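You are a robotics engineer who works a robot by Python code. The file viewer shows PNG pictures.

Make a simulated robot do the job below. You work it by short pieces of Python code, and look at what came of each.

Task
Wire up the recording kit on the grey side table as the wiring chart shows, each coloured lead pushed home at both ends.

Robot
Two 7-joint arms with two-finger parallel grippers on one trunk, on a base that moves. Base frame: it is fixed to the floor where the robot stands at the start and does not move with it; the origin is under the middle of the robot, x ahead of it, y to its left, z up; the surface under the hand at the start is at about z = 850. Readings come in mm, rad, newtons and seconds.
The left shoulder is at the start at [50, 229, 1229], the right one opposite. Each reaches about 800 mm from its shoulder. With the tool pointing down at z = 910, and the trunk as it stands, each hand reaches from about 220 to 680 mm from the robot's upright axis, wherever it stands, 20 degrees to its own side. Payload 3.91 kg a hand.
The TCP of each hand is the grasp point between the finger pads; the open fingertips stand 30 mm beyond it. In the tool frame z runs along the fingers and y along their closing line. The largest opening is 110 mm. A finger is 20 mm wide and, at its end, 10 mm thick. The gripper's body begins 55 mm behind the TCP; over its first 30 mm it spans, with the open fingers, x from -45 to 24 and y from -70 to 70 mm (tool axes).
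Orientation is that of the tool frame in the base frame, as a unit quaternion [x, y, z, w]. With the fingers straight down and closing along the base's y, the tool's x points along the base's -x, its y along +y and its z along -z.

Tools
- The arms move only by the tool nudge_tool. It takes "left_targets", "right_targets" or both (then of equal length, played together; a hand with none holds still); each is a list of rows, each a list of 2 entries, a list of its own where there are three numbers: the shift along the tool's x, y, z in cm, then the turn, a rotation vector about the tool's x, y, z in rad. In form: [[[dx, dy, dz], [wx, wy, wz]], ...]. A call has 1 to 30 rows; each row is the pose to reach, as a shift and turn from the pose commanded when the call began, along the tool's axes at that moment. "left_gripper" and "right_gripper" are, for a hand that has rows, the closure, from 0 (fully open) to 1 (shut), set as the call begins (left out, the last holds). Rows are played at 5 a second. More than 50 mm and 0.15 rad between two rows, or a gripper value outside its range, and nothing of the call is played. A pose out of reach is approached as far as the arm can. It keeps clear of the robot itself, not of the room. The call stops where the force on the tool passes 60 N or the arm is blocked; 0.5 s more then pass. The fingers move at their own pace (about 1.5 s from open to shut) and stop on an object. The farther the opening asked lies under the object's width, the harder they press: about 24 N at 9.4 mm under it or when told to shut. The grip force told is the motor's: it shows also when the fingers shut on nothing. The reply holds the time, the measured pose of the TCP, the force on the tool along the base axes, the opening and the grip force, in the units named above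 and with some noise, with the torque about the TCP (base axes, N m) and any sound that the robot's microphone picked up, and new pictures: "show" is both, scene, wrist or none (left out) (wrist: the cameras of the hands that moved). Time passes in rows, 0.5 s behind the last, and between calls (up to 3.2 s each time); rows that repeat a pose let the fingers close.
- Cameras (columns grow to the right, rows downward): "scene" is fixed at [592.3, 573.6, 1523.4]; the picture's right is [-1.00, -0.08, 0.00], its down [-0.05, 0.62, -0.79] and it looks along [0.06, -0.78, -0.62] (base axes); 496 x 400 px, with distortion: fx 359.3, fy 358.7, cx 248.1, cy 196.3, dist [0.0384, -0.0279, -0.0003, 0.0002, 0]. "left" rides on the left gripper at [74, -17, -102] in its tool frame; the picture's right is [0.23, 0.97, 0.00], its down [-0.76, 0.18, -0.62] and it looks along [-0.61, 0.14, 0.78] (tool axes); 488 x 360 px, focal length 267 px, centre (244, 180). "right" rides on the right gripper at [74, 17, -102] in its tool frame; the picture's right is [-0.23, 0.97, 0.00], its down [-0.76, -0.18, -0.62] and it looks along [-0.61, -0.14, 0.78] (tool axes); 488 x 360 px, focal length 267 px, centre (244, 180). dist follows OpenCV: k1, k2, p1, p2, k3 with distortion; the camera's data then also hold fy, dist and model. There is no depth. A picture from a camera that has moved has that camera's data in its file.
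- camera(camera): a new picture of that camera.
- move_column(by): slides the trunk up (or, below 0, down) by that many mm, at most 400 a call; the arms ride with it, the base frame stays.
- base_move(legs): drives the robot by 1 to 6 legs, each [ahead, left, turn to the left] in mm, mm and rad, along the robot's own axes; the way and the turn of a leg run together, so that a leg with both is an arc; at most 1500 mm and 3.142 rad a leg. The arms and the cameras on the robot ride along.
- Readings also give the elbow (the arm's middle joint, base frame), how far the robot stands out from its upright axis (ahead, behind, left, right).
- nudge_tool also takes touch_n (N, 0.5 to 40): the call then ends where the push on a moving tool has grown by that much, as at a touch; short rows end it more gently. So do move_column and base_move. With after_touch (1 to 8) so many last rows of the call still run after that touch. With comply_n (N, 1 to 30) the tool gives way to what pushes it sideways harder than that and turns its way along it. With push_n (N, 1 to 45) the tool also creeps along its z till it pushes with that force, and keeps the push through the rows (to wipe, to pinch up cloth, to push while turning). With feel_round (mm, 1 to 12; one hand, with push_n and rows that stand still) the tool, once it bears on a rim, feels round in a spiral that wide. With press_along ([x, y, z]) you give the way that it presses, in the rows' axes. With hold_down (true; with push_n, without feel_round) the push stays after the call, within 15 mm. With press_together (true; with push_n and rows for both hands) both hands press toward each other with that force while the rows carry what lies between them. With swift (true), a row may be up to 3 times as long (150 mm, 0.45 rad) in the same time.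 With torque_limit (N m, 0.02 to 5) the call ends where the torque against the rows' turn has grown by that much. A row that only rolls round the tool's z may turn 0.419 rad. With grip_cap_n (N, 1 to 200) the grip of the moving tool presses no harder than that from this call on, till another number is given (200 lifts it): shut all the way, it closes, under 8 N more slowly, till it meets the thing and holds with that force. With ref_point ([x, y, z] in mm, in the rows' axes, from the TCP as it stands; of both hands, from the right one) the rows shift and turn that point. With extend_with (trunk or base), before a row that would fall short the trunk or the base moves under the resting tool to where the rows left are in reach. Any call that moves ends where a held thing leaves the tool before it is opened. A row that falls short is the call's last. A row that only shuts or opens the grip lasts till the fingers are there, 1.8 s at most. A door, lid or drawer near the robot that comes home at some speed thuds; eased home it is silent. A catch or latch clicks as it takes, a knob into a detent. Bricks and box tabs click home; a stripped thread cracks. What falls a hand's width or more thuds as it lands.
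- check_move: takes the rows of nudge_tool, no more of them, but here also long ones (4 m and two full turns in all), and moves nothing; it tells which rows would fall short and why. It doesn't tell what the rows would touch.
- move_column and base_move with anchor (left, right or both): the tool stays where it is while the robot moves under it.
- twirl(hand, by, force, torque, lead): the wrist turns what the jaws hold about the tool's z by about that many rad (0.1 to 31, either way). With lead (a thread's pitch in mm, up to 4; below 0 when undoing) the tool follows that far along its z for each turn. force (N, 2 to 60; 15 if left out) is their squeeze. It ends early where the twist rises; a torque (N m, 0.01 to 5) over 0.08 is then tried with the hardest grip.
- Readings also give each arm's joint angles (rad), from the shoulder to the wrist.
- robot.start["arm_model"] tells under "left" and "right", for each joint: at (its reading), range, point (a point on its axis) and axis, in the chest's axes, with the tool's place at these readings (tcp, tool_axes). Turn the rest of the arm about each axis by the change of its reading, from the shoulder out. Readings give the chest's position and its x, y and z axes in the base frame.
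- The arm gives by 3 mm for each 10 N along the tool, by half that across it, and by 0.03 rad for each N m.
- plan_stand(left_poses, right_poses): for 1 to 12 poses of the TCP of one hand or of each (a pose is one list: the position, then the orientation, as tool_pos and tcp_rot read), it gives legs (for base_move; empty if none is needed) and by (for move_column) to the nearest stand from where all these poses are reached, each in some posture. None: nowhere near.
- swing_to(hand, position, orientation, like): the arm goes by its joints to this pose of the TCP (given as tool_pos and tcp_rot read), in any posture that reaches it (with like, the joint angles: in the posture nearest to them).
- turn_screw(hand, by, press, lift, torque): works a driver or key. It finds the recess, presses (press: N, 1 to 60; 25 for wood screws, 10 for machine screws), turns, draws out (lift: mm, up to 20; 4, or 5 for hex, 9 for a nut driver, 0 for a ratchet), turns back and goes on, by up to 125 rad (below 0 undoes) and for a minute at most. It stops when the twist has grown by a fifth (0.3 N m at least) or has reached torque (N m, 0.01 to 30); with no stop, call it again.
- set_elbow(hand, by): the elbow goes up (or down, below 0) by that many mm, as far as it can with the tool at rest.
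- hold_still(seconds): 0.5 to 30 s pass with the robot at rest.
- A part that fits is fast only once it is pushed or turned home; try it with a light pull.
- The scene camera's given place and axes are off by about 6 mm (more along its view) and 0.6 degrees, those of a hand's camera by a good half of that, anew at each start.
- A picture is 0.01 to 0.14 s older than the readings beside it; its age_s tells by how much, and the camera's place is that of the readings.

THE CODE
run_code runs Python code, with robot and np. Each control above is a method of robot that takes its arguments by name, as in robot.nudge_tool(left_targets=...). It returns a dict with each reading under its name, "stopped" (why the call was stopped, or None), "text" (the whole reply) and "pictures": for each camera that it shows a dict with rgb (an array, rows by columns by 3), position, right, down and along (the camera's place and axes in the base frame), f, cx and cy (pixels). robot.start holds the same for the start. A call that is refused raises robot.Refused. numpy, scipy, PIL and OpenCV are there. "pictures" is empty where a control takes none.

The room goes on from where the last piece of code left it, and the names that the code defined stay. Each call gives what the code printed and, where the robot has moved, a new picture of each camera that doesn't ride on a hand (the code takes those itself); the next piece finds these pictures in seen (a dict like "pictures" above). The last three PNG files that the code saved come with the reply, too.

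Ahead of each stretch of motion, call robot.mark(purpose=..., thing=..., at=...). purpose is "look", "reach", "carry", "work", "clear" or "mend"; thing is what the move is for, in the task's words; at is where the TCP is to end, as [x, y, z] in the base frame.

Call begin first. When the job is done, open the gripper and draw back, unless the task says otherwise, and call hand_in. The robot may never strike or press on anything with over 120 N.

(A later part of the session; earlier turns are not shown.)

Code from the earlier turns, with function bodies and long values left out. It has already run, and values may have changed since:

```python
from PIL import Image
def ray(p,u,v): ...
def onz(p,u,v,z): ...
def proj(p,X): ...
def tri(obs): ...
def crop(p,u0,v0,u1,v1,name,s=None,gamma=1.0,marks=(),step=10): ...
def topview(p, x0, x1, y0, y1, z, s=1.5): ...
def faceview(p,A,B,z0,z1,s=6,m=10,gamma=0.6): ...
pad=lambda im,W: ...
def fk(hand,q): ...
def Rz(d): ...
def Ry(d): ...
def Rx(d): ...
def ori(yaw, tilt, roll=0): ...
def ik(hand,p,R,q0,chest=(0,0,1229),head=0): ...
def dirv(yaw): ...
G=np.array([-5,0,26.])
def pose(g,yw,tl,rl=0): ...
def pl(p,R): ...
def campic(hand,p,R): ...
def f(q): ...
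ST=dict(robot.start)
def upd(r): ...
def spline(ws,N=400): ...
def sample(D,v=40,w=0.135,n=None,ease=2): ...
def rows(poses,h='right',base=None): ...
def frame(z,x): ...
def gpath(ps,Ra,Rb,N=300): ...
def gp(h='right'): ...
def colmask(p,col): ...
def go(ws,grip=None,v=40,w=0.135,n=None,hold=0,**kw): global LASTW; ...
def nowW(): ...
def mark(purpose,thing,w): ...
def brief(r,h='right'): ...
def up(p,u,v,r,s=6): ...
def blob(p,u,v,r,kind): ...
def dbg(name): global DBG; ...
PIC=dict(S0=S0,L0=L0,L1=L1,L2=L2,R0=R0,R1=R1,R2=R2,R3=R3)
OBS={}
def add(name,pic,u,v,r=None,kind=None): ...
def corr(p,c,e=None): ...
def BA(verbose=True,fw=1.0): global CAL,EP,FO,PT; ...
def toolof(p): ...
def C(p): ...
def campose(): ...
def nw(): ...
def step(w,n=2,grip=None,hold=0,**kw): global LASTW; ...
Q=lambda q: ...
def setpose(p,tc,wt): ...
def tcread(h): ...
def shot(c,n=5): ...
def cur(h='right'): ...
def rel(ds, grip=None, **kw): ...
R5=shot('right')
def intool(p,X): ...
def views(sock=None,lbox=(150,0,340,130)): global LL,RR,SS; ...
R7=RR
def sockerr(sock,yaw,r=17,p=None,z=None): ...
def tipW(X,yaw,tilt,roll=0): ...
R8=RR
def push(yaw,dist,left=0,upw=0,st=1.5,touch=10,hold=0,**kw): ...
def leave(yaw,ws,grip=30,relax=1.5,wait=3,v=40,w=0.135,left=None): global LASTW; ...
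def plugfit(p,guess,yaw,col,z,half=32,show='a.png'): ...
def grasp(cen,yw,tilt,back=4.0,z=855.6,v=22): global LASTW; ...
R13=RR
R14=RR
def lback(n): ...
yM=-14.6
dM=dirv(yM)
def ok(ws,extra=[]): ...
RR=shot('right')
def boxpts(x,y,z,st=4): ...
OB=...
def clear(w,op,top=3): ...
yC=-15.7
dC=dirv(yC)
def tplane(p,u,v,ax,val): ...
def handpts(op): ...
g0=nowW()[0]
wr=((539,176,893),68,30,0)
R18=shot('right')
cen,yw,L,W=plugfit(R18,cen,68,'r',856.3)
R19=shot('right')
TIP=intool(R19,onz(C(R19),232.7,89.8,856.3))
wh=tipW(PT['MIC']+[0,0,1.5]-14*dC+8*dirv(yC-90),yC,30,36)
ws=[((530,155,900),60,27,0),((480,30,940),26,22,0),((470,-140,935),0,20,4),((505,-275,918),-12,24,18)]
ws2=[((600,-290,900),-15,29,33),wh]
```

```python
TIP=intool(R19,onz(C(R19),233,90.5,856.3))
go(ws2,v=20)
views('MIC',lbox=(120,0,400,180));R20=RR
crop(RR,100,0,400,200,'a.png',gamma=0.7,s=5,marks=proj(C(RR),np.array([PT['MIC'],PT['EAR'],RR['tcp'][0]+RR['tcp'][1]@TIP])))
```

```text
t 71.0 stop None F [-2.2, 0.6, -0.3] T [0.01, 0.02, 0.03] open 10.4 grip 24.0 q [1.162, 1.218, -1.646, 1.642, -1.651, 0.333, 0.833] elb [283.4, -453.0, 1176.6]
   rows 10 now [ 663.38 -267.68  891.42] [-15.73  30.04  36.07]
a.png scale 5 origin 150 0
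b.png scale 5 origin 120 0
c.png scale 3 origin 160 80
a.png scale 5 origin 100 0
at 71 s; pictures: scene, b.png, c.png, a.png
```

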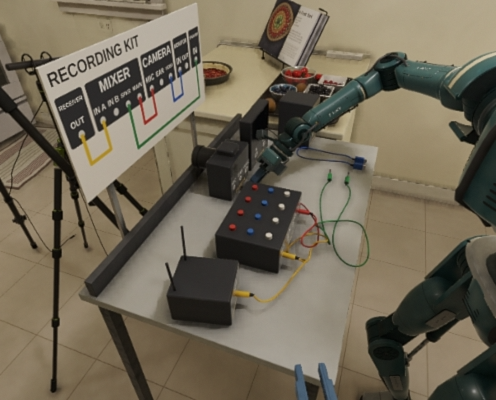

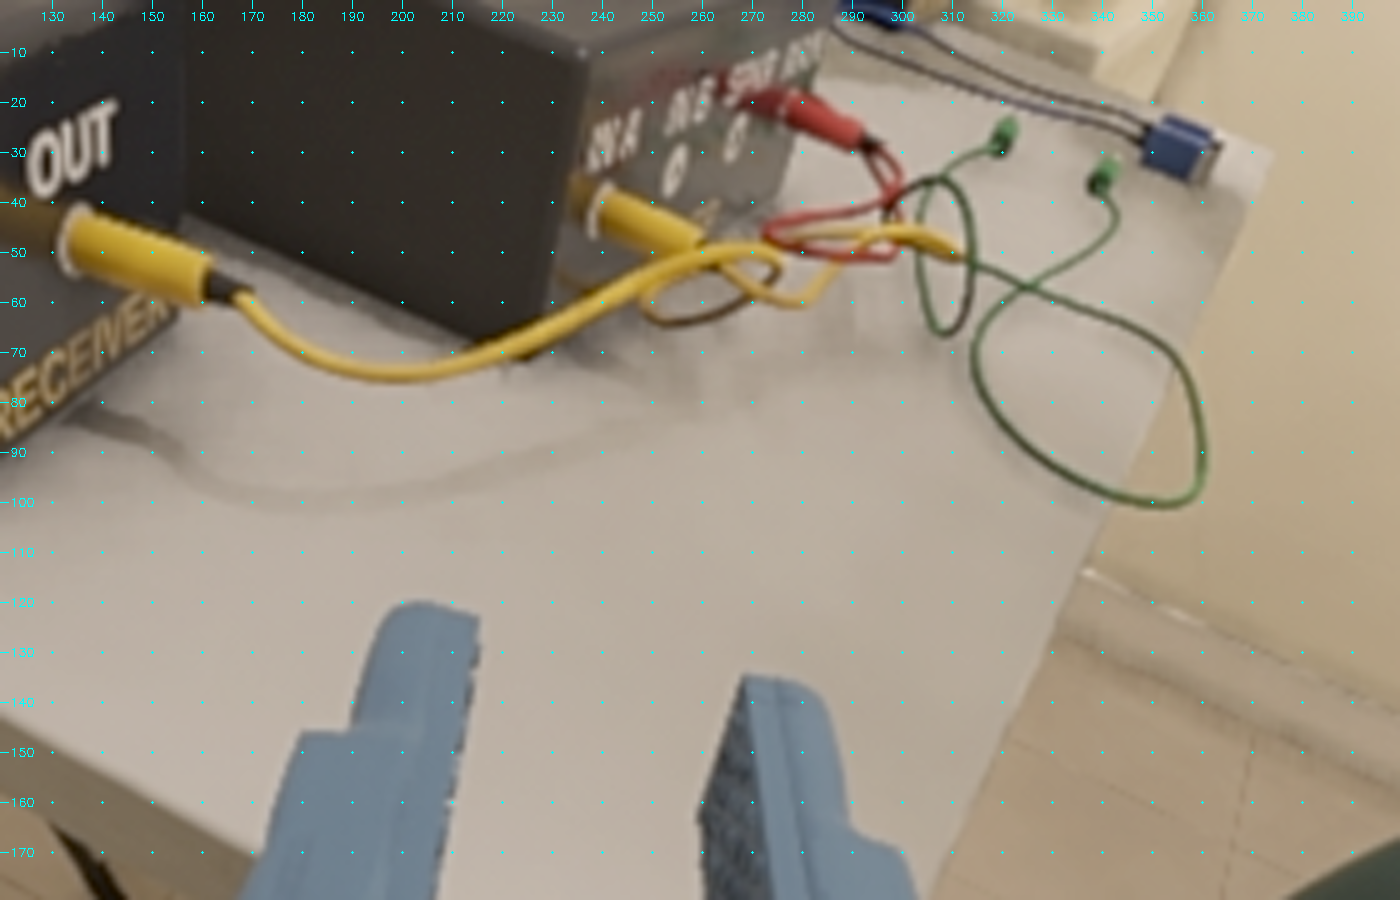

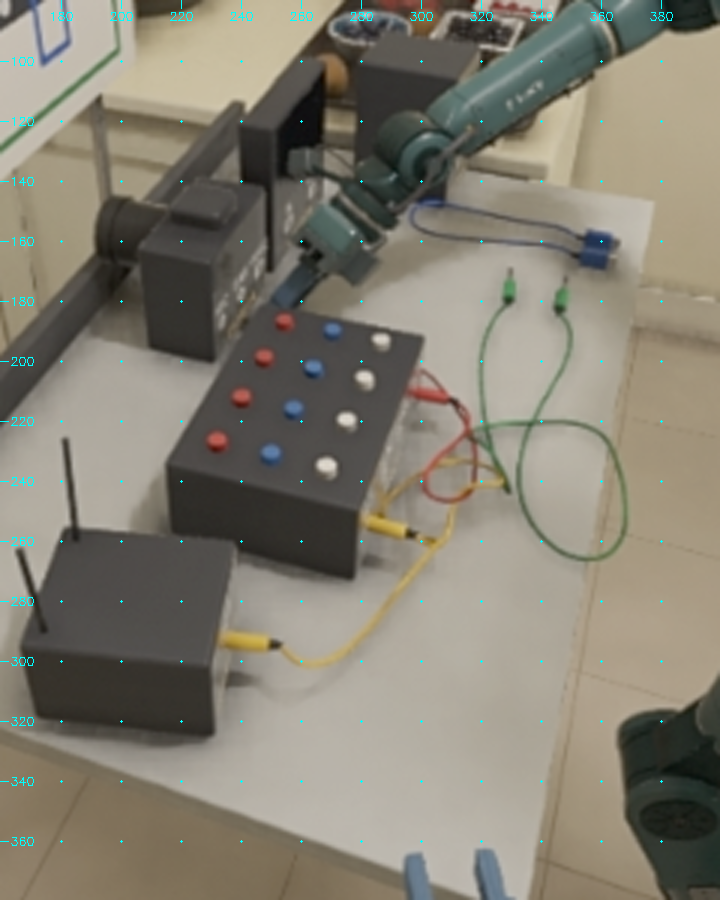

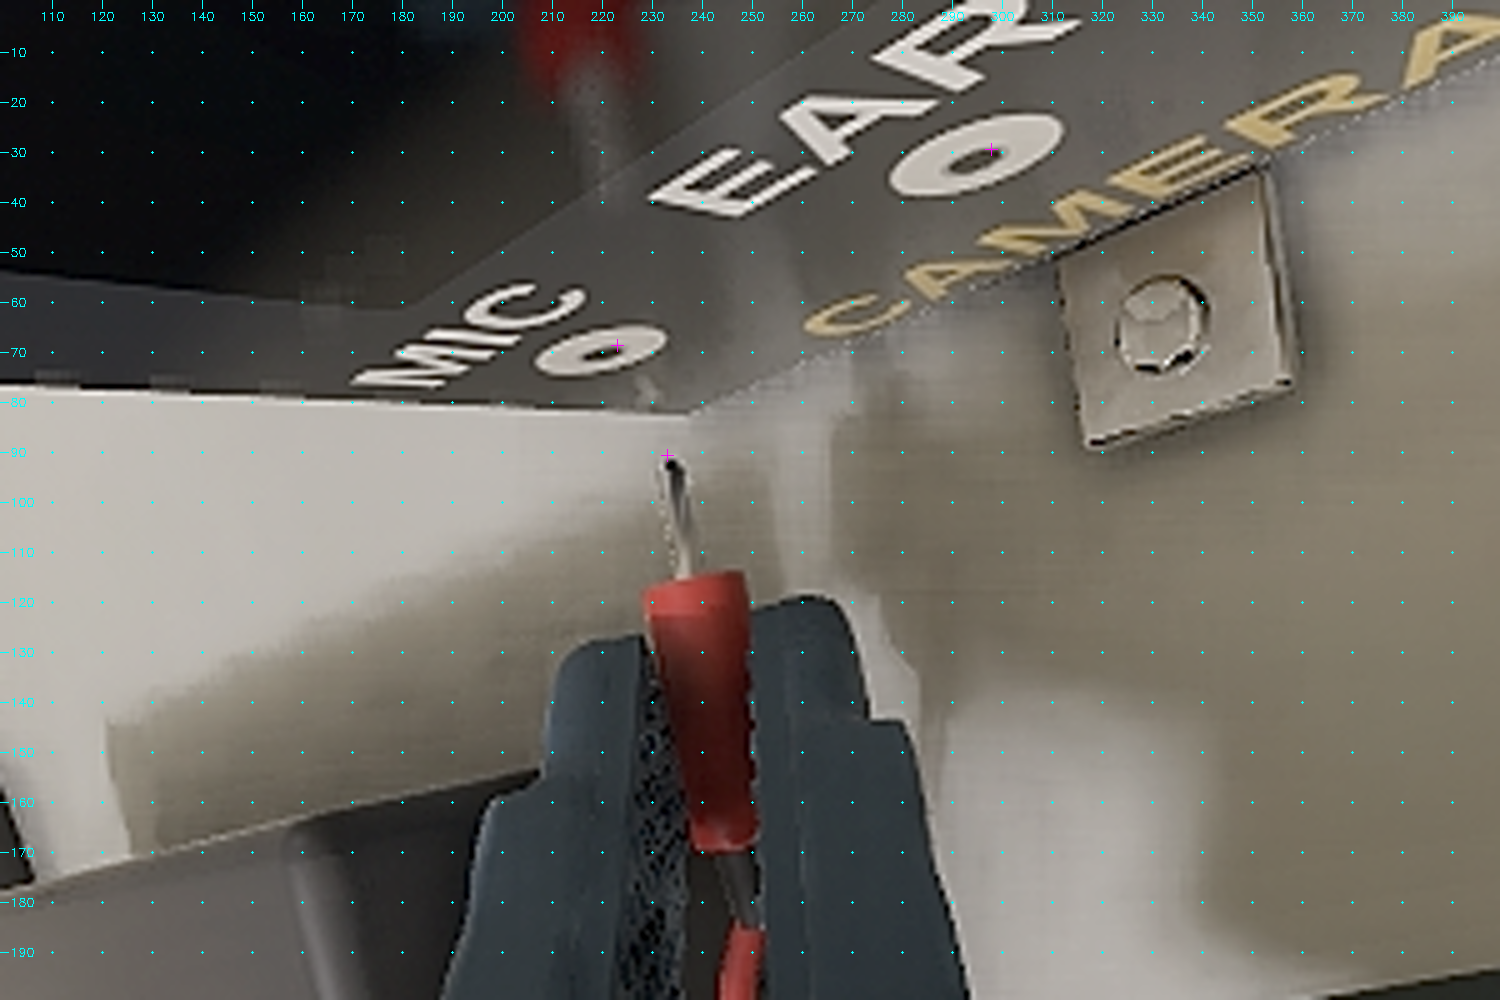

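```python
PIC.update(R7=R7,R8=R8,R13=R13,R14=R14,R20=R20)
add('INA','R7',225.36,50.85);add('INA','R8',230.51,87.19);add('OUT','R13',222.92,51.19);add('OUT','R14',233.06,82.44)
DBG=[];add('MIC','R20',219.7,69.7,17,'w');add('EAR','R20',294.5,30.5,22,'w');dbg('a.png')
print(BA(False),CAL['right'],EP['R20'])
for k in ['MIC','EAR','VID','INA','OUT','y2']: print(k,PT[k])
c=C(R20);a,b=onz(c,237,82.5,850.2),onz(c,398,10.8,850.2);fy=np.degrees(np.arctan2((b-a)[0],-(b-a)[1]));print('edge',a,b,fy)
def onplane(c,u,v,P0,n): o,d=ray(c,u,v);return o+d*((P0-o)@n)/(d@n)
m,e_=[onplane(c,*OBS[(k,'R20')],a,dirv(fy)) for k in ('MIC','EAR')];print('on face',m,e_,np.linalg.norm(m-e_))
t=R20['tcp'][0]+R20['tcp'][1]@TIP
for z in (888,889,890,891):
    m,e_=[onz(c,*OBS[(k,'R20')],z) for k in ('MIC','EAR')];print(z,m,np.linalg.norm(m-e_).round(2),Rz(yC).T@(m-t))
c2=corr(R20,CAL['right'],EP['R20']);M1=np.stack([c['right'],c['down'],c['along']],1);M2=np.stack([c2['right'],c2['down'],c2['along']],1)
t2=c2['position']+M2@M1.T@(t-c['position']);print('BA',Rz(yC).T@(PT['MIC']-t2))
crop(R20,195,50,255,120,'b.png',gamma=.8,s=14)
```

```text
16.68069334270626 [ 0.01  2.69 -2.77  0.63  0.21  0.17 -0.12] [ 0.28 -0.   -0.01 -0.    0.03  0.01]
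MIC [ 710.91 -273.18  889.71]
EAR [ 697.64 -321.64  889.09]
VID [ 684.35 -369.99  888.88]
INA [563.39 -17.44 890.2 ]
OUT [662.67 102.15 890.  ]
y2 [ 553.64 -403.27  857.21]
edge [ 718.76 -250.27  850.2 ] [ 690.16 -353.23  850.2 ] -15.52271821094035
on face [ 713.24 -270.14  886.62] [ 699.34 -320.17  886.32] 51.92007380013804
888 [ 712.36 -271.28  888.  ] 51.48 [14.82  9.98 -3.18]
889 [ 711.72 -272.11  889.  ] 51.04 [14.43  9.01 -2.18]
890 [ 711.07 -272.94  890.  ] 50.6 [14.04  8.04 -1.18]
891 [ 710.43 -273.77  891.  ] 50.16 [13.65  7.06 -0.18]
BA [14.02  8.03 -1.23]
b.png scale 14 origin 195 50
at 71 s; pictures: a.png, b.png
```

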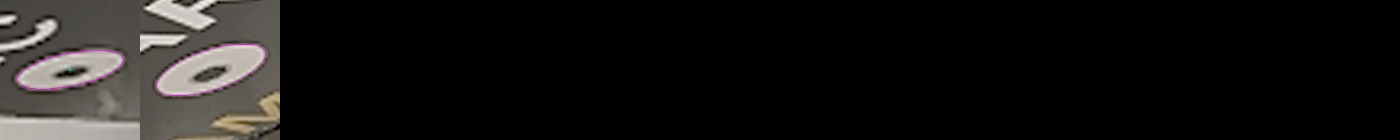

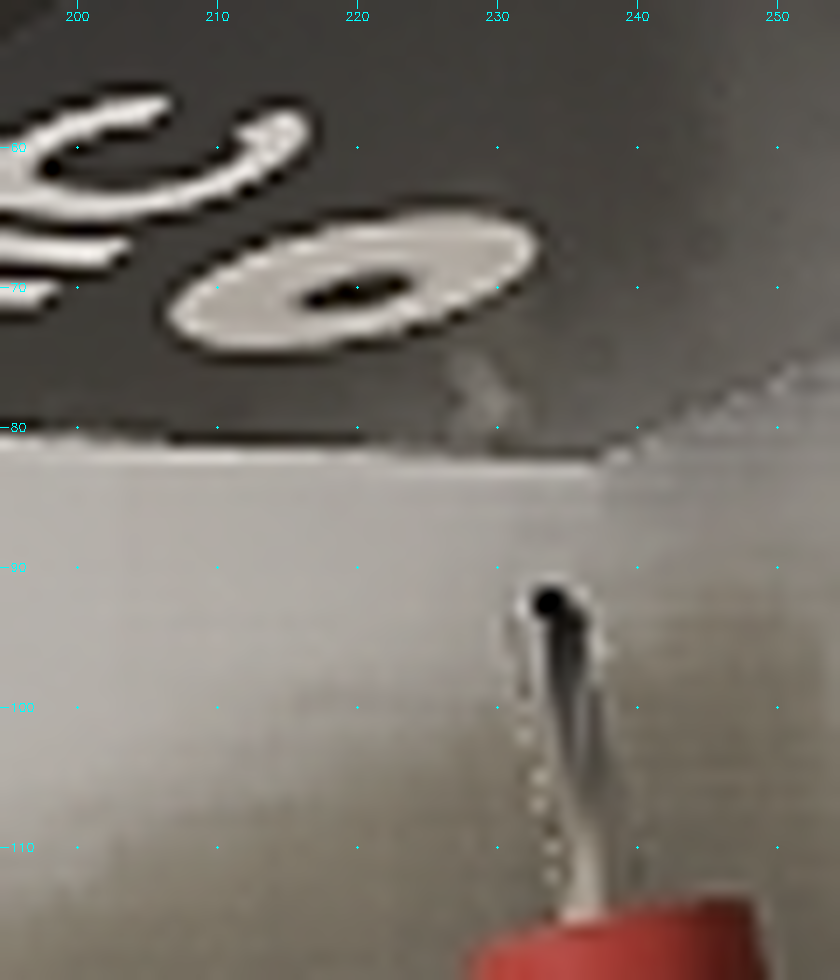

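```python
PT['MIC']=onz(c,*OBS[('MIC','R20')],890.2)
mark('work','red lead into CAMERA MIC',tipW(PT['MIC']+14*dC,yC,30,36))
rel([Rz(yC)@np.array(d) for d in [(5,3,-.5),(9,6.5,-1),(10.5,7.8,-1)]])
RR=shot('right');R21=RR;X,e=sockerr('MIC',yC);crop(RR,170,40,320,200,'a.png',gamma=.7)
print(proj(C(RR),RR['tcp'][0]+RR['tcp'][1]@TIP))
```

```text
t 72.1 stop None F [-3.2, 1.6, -0.3] T [0.02, 0.04, 0.05] open 10.4 grip 23.8 q [1.166, 1.178, -1.637, 1.6, -1.637, 0.346, 0.824] elb [294.7, -447.3, 1172.4]
now [ 674.57 -263.67  889.57] [-15.7   30.03  36.09]
socket px [232.16  83.89] at [ 709.31 -274.74  890.2 ] ahead,left,up [ 3.14 -1.08  0.88]
a.png scale 6 origin 170 40
[233.05  90.24]
at 72 s; pictures: scene, a.png
```

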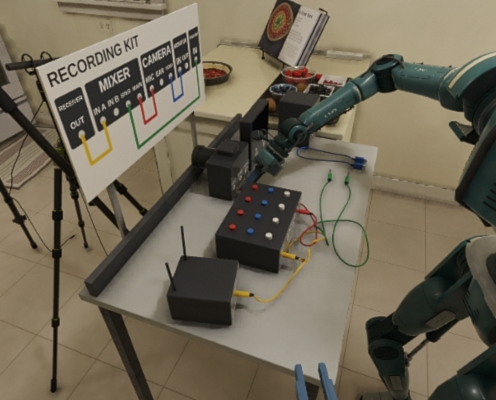

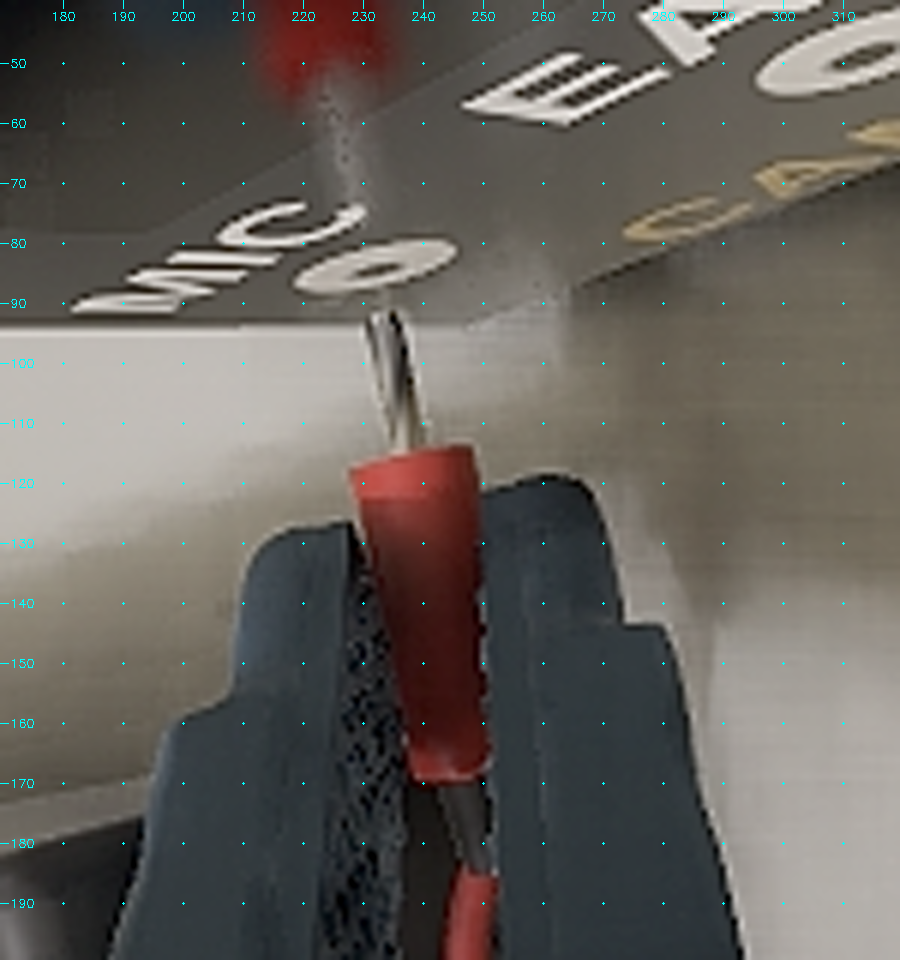

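```python
LL=shot('left',12);SS=shot('scene',12)
crop(LL,230,5,330,80,'a.png',gamma=.8,step=20);crop(SS,270,185,350,270,'b.png',gamma=.8,step=20);crop(RR,100,120,340,240,'c.png',gamma=.6,step=20)
```

```text
a.png scale 14 origin 230 5
b.png scale 12 origin 270 185
c.png scale 5 origin 100 120
at 72 s; pictures: a.png, b.png, c.png
```

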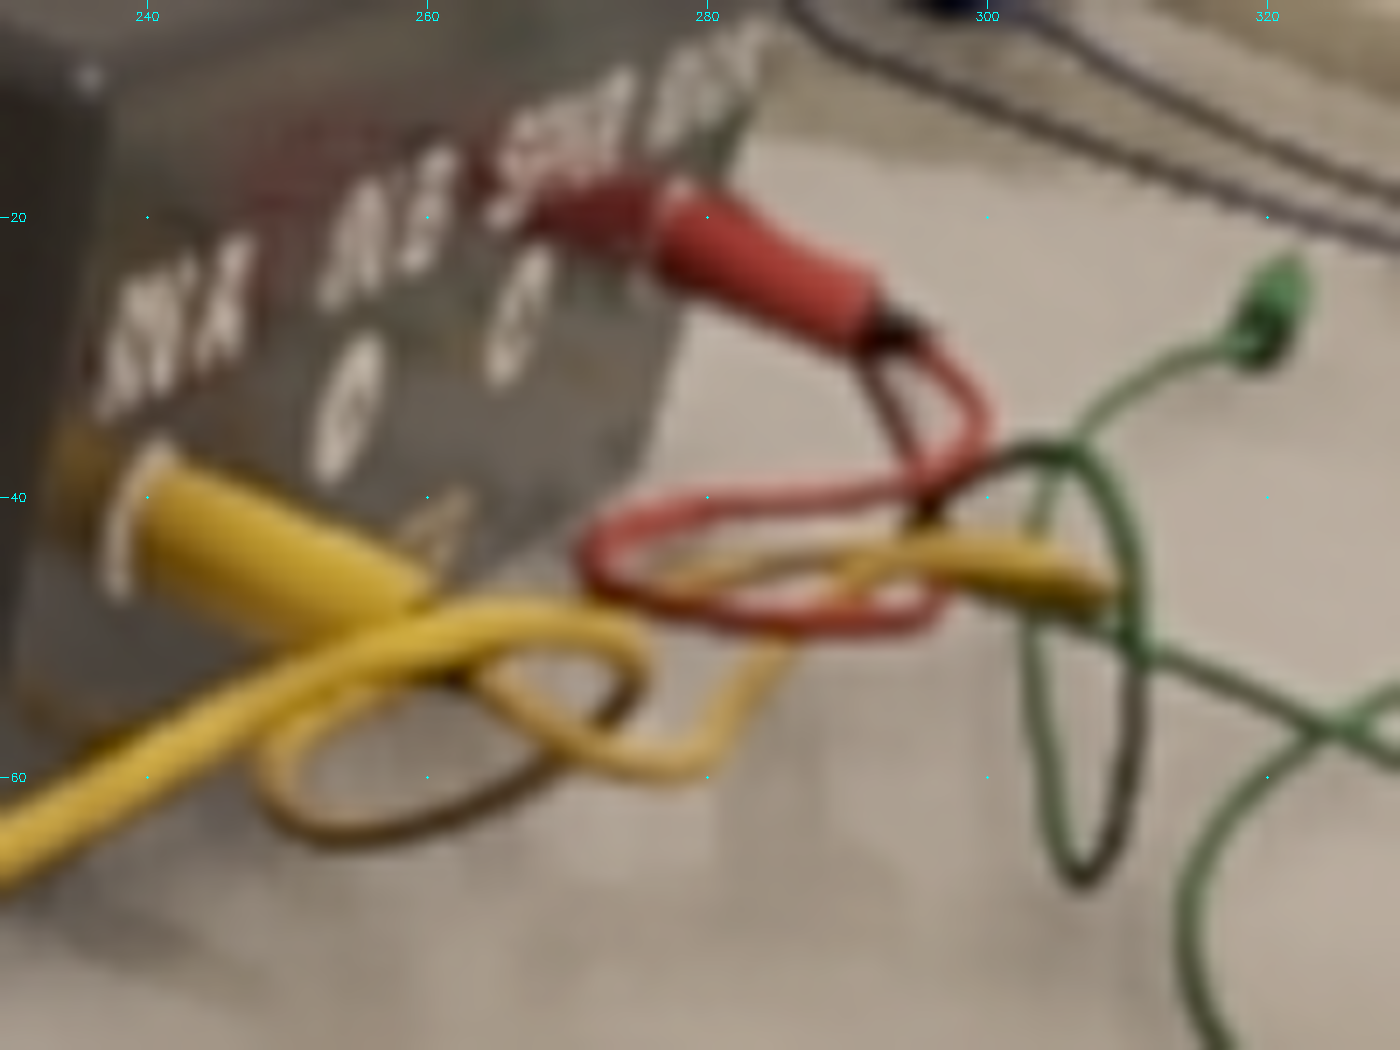

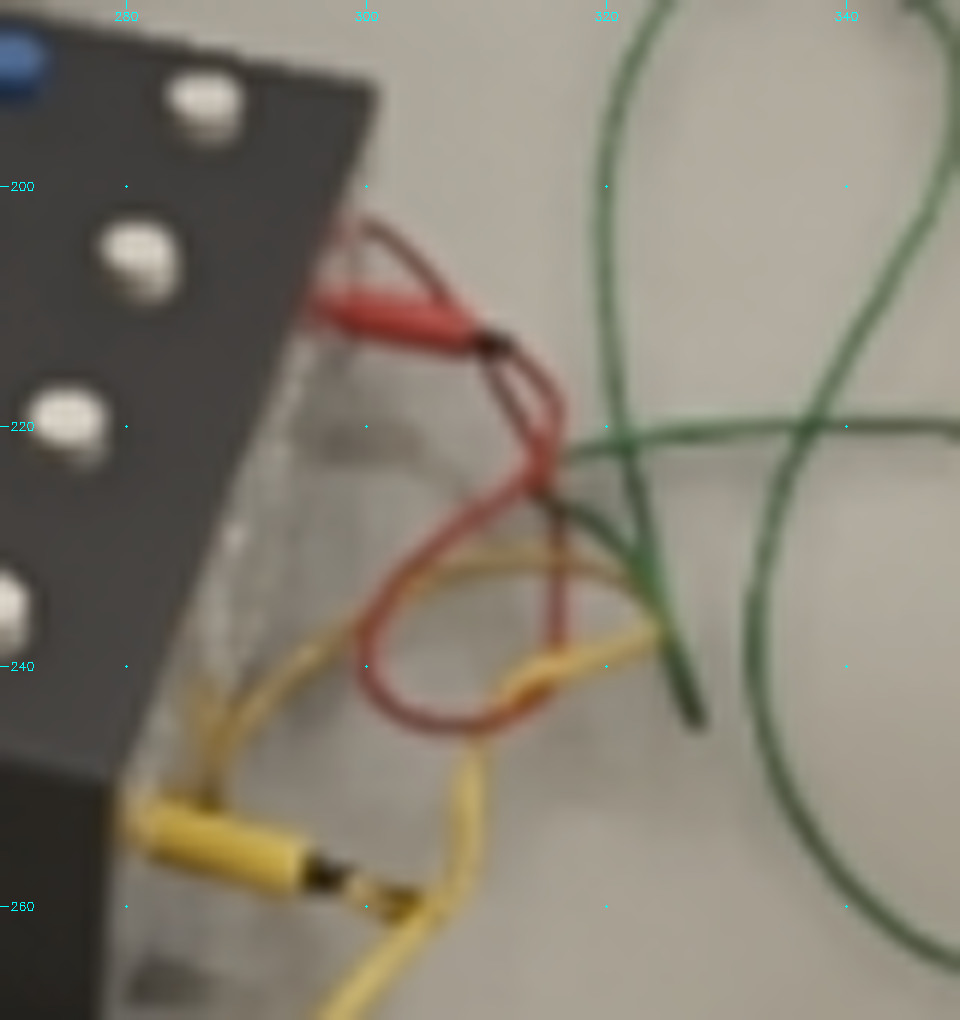

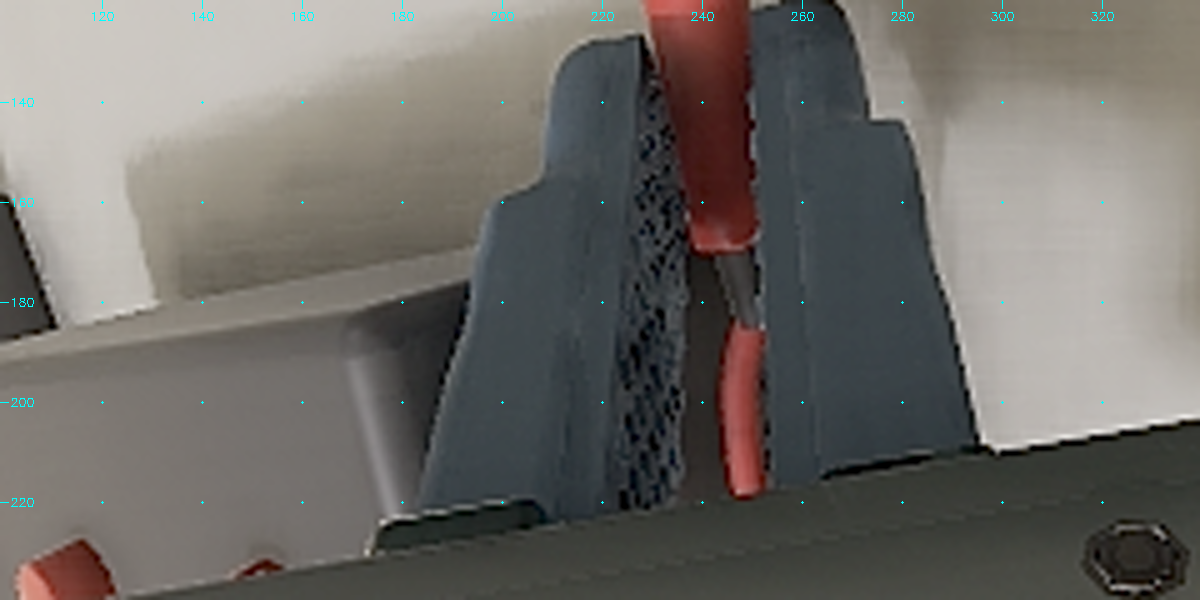

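```python
r=push(yC,9,-0.7,0.5,st=2,touch=6)
if r['stopped'] is None:
    r=push(yC,16.5,0,-0.5,st=3,touch=22,hold=3)
RR=shot('right');crop(RR,190,70,290,150,'a.png',gamma=.7,s=9)
```

```text
t 73.4 stop None F [-3.4, 3.4, 0.5] T [0.07, 0.05, 0.12] open 10.4 grip 24.0 q [1.162, 1.162, -1.625, 1.566, -1.573, 0.356, 0.754] elb [299.5, -444.0, 1170.8]
now [ 681.7  -266.27  889.95] [-15.57  29.97  36.07]
   moved [ 7.92 -0.47  0.2 ] F(ahead,left,up) [-4.19  2.35  0.5 ]
t 75.3 stop None F [-13.8, 4.5, 2.2] T [0.09, 0.25, 0.29] open 10.3 grip 24.1 q [1.154, 1.129, -1.595, 1.499, -1.475, 0.389, 0.649] elb [308.6, -440.6, 1168.5]
  >> left_mean force: [0.48, 0.2, 0.05]
  >> right_mean force: [-13.92, 3.88, 3.09]
  >> heard: snap
now [ 692.67 -268.26  890.41] [-15.46  29.23  35.99]
   moved [11.05  0.61  1.3 ] F(ahead,left,up) [-14.45  -0.03   3.09]
a.png scale 9 origin 190 70
at 75 s; pictures: scene, a.png
```

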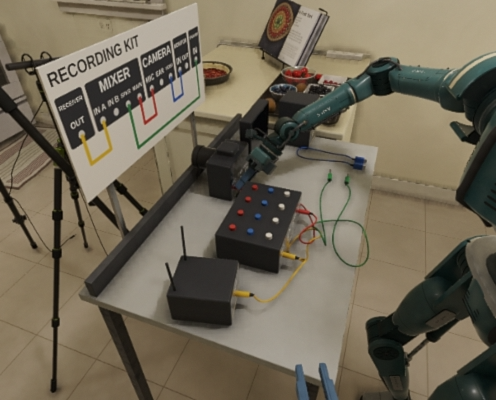

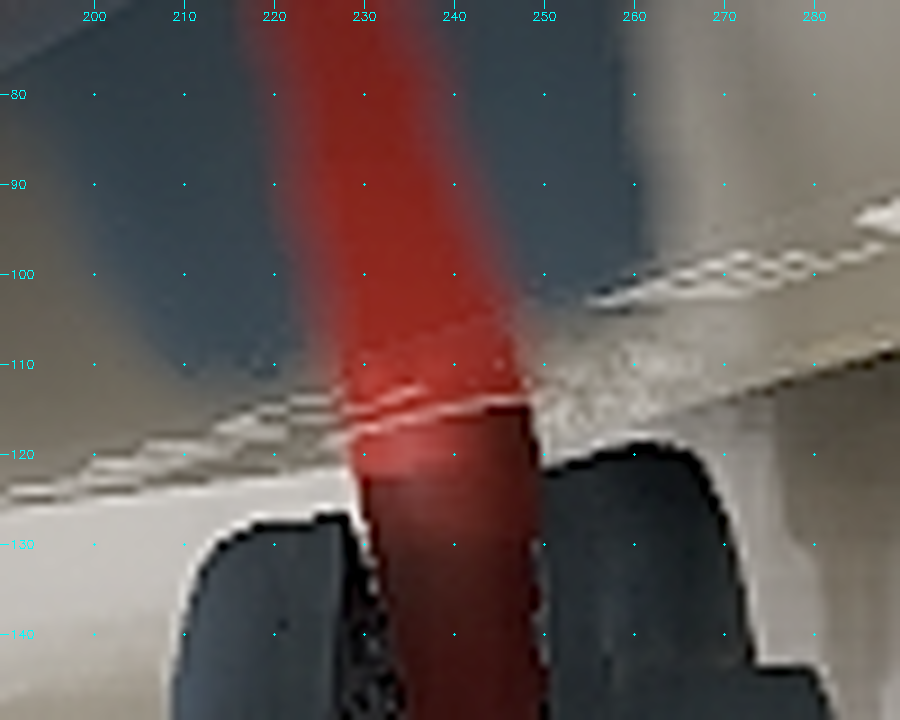

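```python
r=push(yC,-7.2,0.2,0.8,st=3.7,touch=None,hold=3)
RR=shot('right');LL=shot('left',8);SS=shot('scene',10)
crop(RR,190,70,290,150,'c.png',gamma=.7,s=7)
crop(LL,230,5,380,110,'a.png',gamma=.8);crop(SS,260,130,380,275,'b.png',gamma=.8)
gg1=plugfit(SS,onz(C(SS),329.5,176,857),-100,'g',857,half=50,show='d.png');gg2=plugfit(SS,onz(C(SS),347,179,857),-105,'g',857,half=50,show='d.png')
crop(RR,190,70,290,150,'c.png',gamma=.7,s=7);crop(LL,230,5,380,110,'a.png',gamma=.8);crop(SS,260,130,380,275,'b.png',gamma=.8)
```

```text
t 76.4 stop None F [-2.9, 2.6, -1.0] T [0.05, 0.13, 0.17] open 10.3 grip 24.2 q [1.157, 1.136, -1.604, 1.515, -1.515, 0.374, 0.693] elb [305.1, -441.2, 1168.9]
  >> left_mean force: [0.23, 0.18, 0.04]
  >> right_mean force: [-2.76, 1.47, -0.4]
now [ 692.17 -268.24  889.93] [-15.59  29.72  35.99]
   moved [-0.37  0.21 -0.3 ] F(ahead,left,up) [-3.05  0.67 -0.4 ]
c.png scale 7 origin 190 70
a.png scale 9 origin 230 5
b.png scale 7 origin 260 130
plug [ 415.61 -397.93  857.  ] yaw -98.2 L,W 48.12475796030182 15.4519827998244
plug [ 361.83 -385.01  857.  ] yaw -104.3 L,W 49.63950958822721 15.881396728147365
c.png scale 7 origin 190 70
a.png scale 9 origin 230 5
b.png scale 7 origin 260 130
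at 76 s; pictures: scene, c.png, a.png, b.png
```

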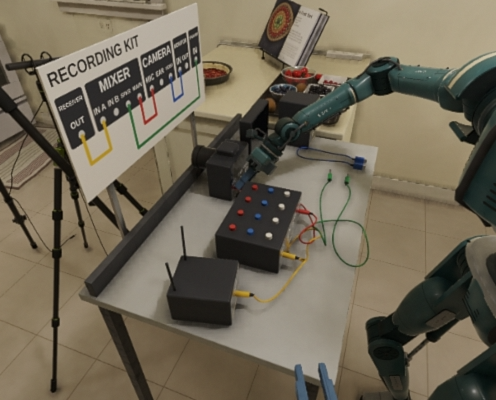

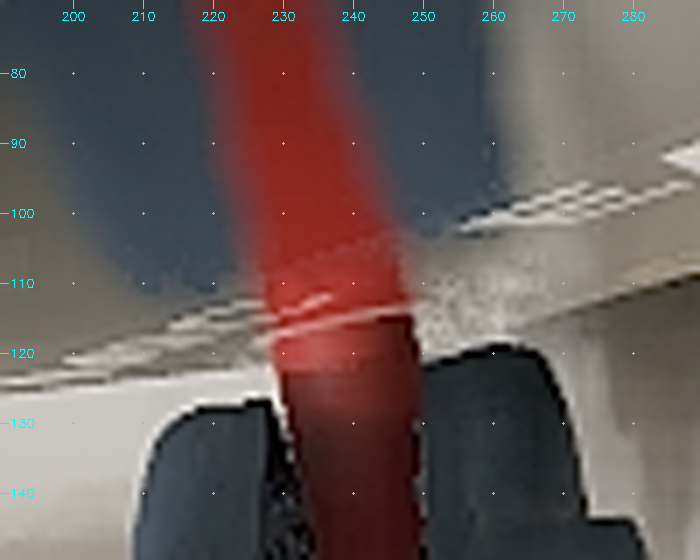

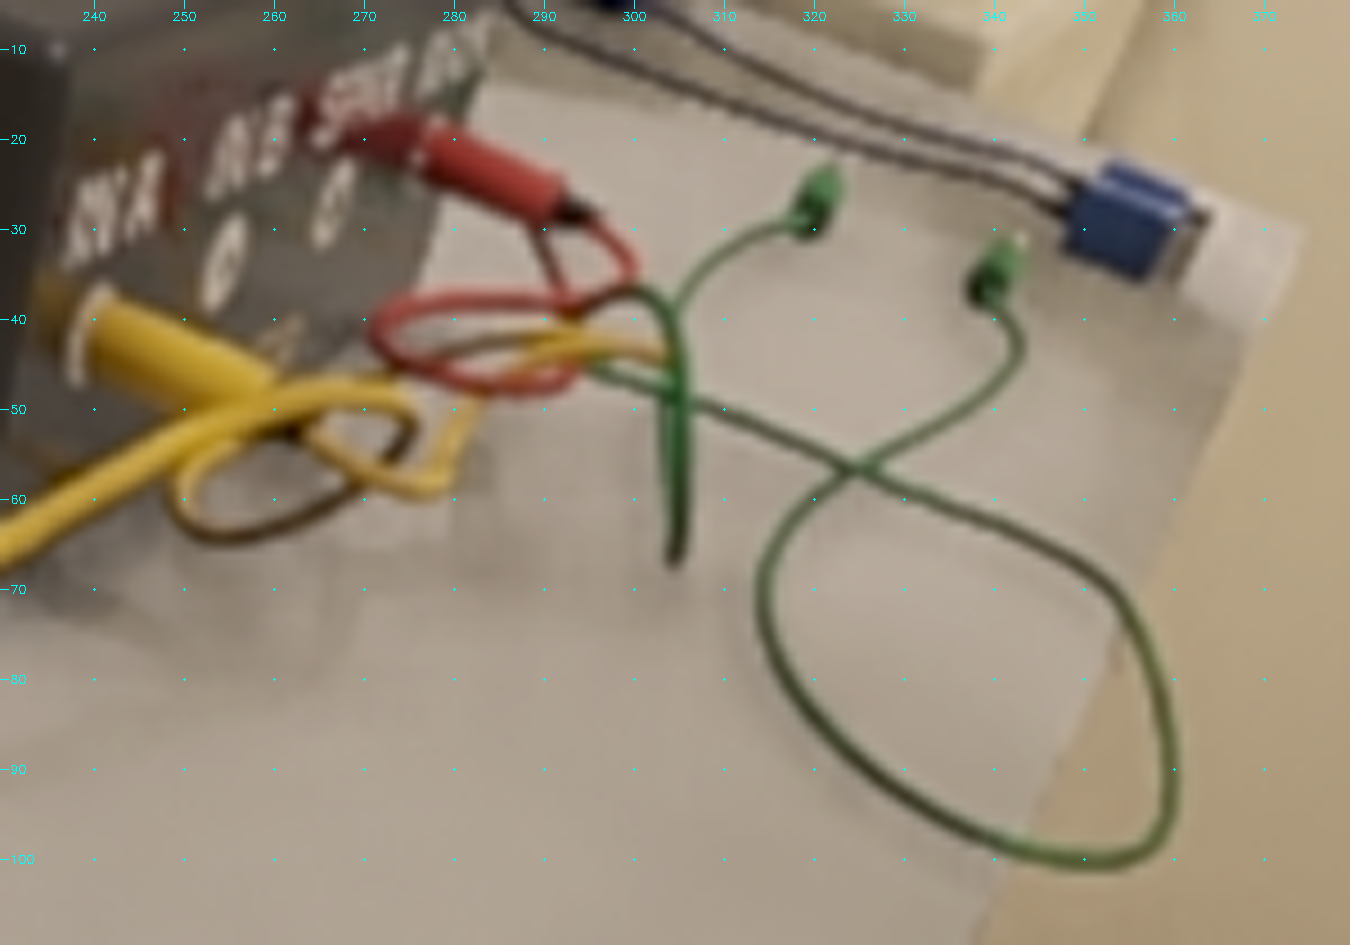

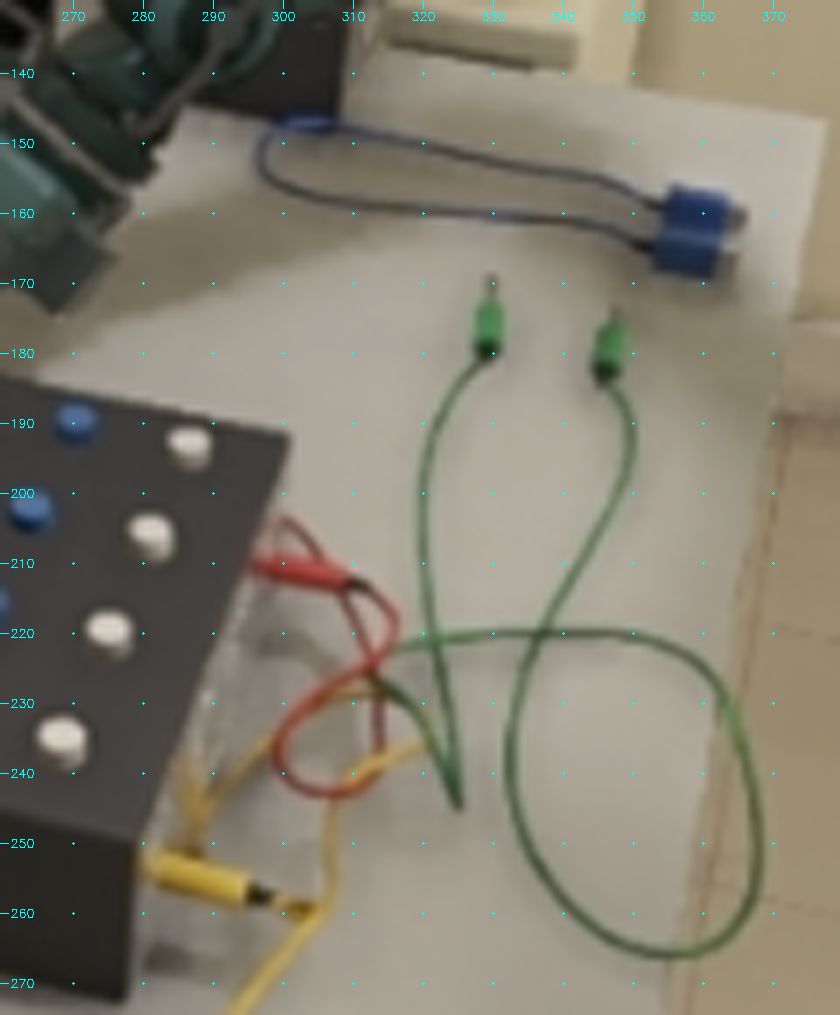

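```python
a0=np.array(ST['right_tool_pos'])
r=push(yC,-2.0,0,0,st=2,touch=None,hold=3)
assert np.linalg.norm(np.array(ST['right_tool_pos'])-a0)<0.8 and 'heard' not in r['text']
g0=nowW()[0];rt=dirv(yC-90)
wg=((416.5,-387,895),-98,28,0)
ws=[(g0-12*dC+30*rt+[0,0,30],yC,30,35),((590,-345,945),-35,27,18),((450,-385,925),-85,27,2),wg]
print(sorted(clear(p,27,1) for p in spline([nowW()]+ws,60))[:6:2],[clear(p,27,4)[2:] for p in spline([nowW()]+ws,60)[:10:3]])
mark('reach','green lead, first plug',wg)
leave(yC,ws,grip=27,relax=1.5)
views(lbox=(200,0,380,140));R22=RR
cen,yw,L,W=plugfit(R22,(416,-392),-98,'g',857,half=50)
```

```text
t 77.3 stop None F [2.2, 0.0, -0.7] T [0.01, 0.04, 0.08] open 10.3 grip 23.8 q [1.157, 1.138, -1.609, 1.524, -1.538, 0.365, 0.716] elb [304.8, -442.9, 1166.5]
  >> left_mean force: [0.22, 0.07, -0.22]
  >> right_mean force: [2.43, 0.18, -0.89]
now [ 692.31 -269.    890.16] [-15.68  30.08  36.06]
   moved [-0.15  0.17 -0.1 ] F(ahead,left,up) [ 2.29  0.83 -0.89]
[[(1.9, 'cam', 'monitor')], [(2.4, 'cam', 'monitor')], [(4.7, 'tip-1', 'camera')]] [[(8.5, 'fin-1', 'mixer'), (10.7, 'cam', 'monitor')], [(9.6, 'tip1', 'camera'), (17.5, 'fin-1', 'mixer')], [(16.5, 'tip1', 'camera'), (23.9, 'tip-1', 'mixer')], [(26.2, 'tip1', 'camera'), (34.5, 'tip-1', 'mixer')]]
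t 81.4 stop None F [0.6, 0.4, -0.1] T [0.0, 0.01, 0.0] open 27.3 grip 0.3 q [1.101, 1.456, -1.599, 2.178, -2.201, 1.6, 2.553] elb [219.9, -476.2, 1200.3]
18 now [ 415.26 -386.75  894.87] [-98.24  27.92   0.35]
a.png scale 5 origin 150 0
b.png scale 7 origin 200 0
c.png scale 3 origin 160 80
plug [ 416.62 -392.6   857.  ] yaw -97.0 L,W 31.102928202689895 13.402597822684772
at 81 s; pictures: scene, b.png, c.png, a.png
```

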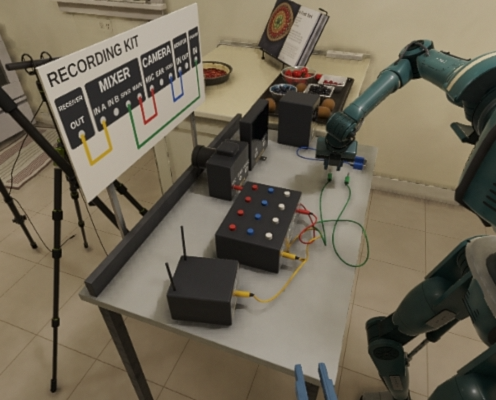

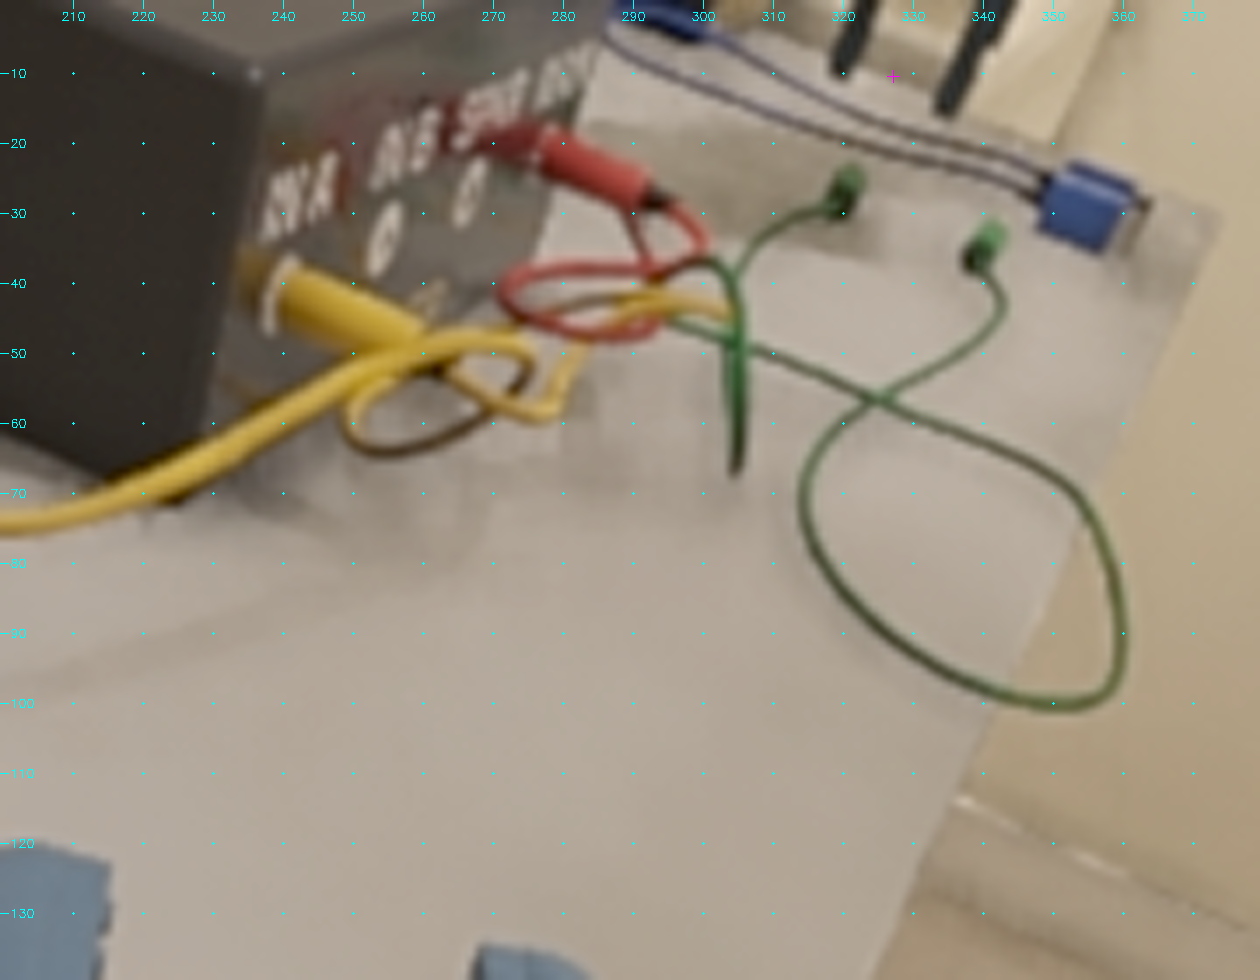

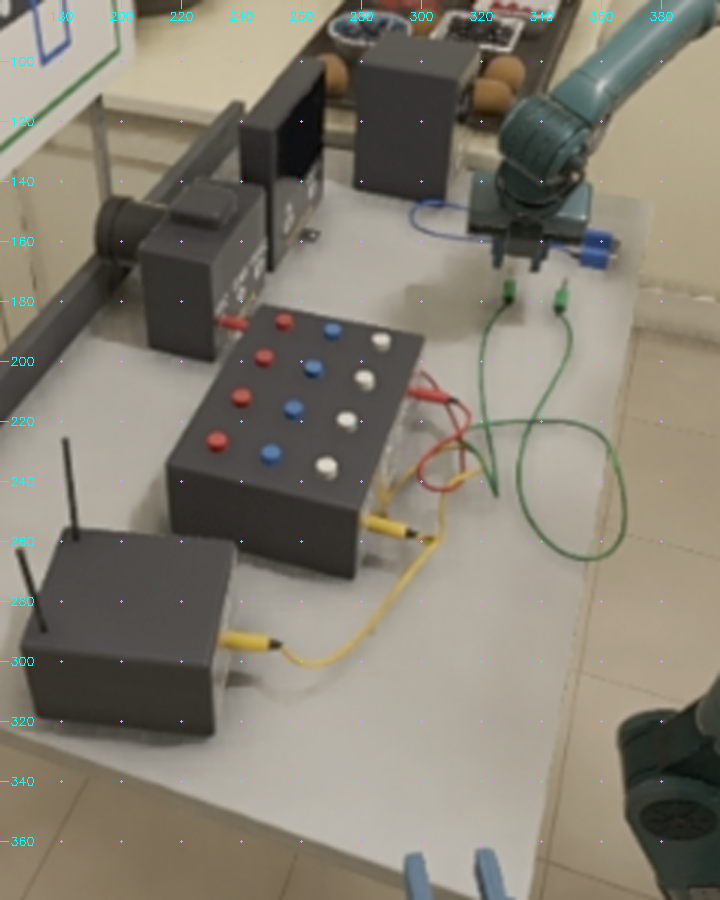

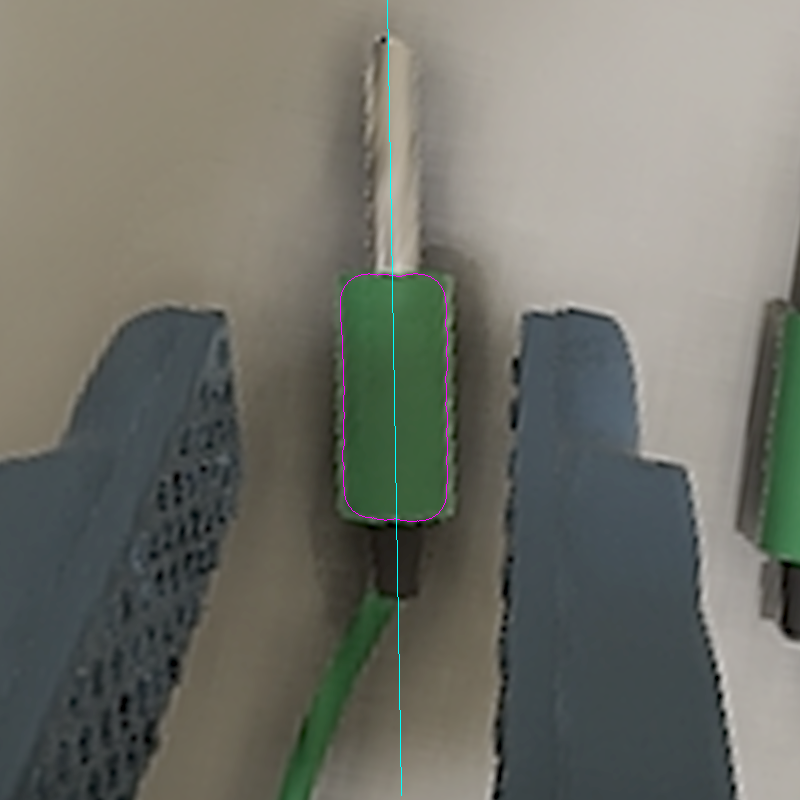

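```python
grasp(cen,yw,28,z=856.2,back=3.8)
R23=shot('right');assert 11<ST['right_opening']<16
crop(R23,180,45,300,195,'d.png',gamma=0.7,s=6)
tipX=cen+45*dirv(yw);tipX[2]=857.2;TIP=intool(R23,tipX);print(ori(0,28)@(TIP-G))
PT['SPKR']=PT['SPKR']+np.array([0.9,-0.3,0]);PT['SPKR'][2]=890.0
wh=tipW(PT['SPKR']-9*dM,yM,28)
ws=[((425,-375,895),-92,26,0),((462,-260,935),-55,20,0),((474,-135,935),-20,23,0),(wh[0]+[-1,0,14],yM,27,0),wh]
assert ok(ws);cl=min(clear(p,13,1) for p in sample(spline([nowW()]+ws))[2:]);print(cl);assert cl[0][0]>10
mark('carry','green lead to MIXER SPKR',wh)
go(ws,v=30)
views('SPKR',lbox=(240,0,340,75));R24=RR;L24=LL
Image.fromarray(np.hstack([np.array(Image.open('a.png'))[:900],np.array(Image.open('d.png'))[:900]])).save('a.png')
```

```text
t 82.5 stop None F [-1.0, 0.2, 2.3] T [-0.01, -0.02, 0.01] open 27.2 grip 0.1 q [1.03, 1.395, -1.637, 2.096, -2.269, 1.52, 2.566] elb [233.3, -470.3, 1188.4]
   rows 4 now [ 417.9  -388.57  855.92] [-96.84  28.11  -0.29]
t 83.7 stop None F [0.3, -0.7, 0.1] T [-0.01, 0.01, -0.01] open 12.3 grip 23.4 q [1.03, 1.395, -1.637, 2.098, -2.269, 1.522, 2.566] elb [233.3, -470.3, 1188.4]
  >> left_mean force: [0.15, 0.32, 0.0]
  >> right_mean force: [-0.09, 0.34, 0.26]
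now [ 417.91 -388.52  855.97] [-96.84  28.11  -0.29]
d.png scale 6 origin 180 45
[49.2  -0.93  1.13]
every row is in reach
[(25.7, 'tip-1', 'mixer')]
t 87.2 stop None F [0.1, -0.1, -0.6] T [-0.02, -0.01, 0.03] open 12.3 grip 23.8 q [1.124, 0.831, -1.726, 2.347, -2.601, 1.583, 1.854] elb [368.9, -382.7, 1129.2]
   rows 15 now [ 479.86 -112.16  888.99] [-14.45  28.05  -0.09]
a.png scale 5 origin 150 0
b.png scale 14 origin 240 0
c.png scale 3 origin 160 80
at 87 s; pictures: scene, b.png, c.png, a.png
```

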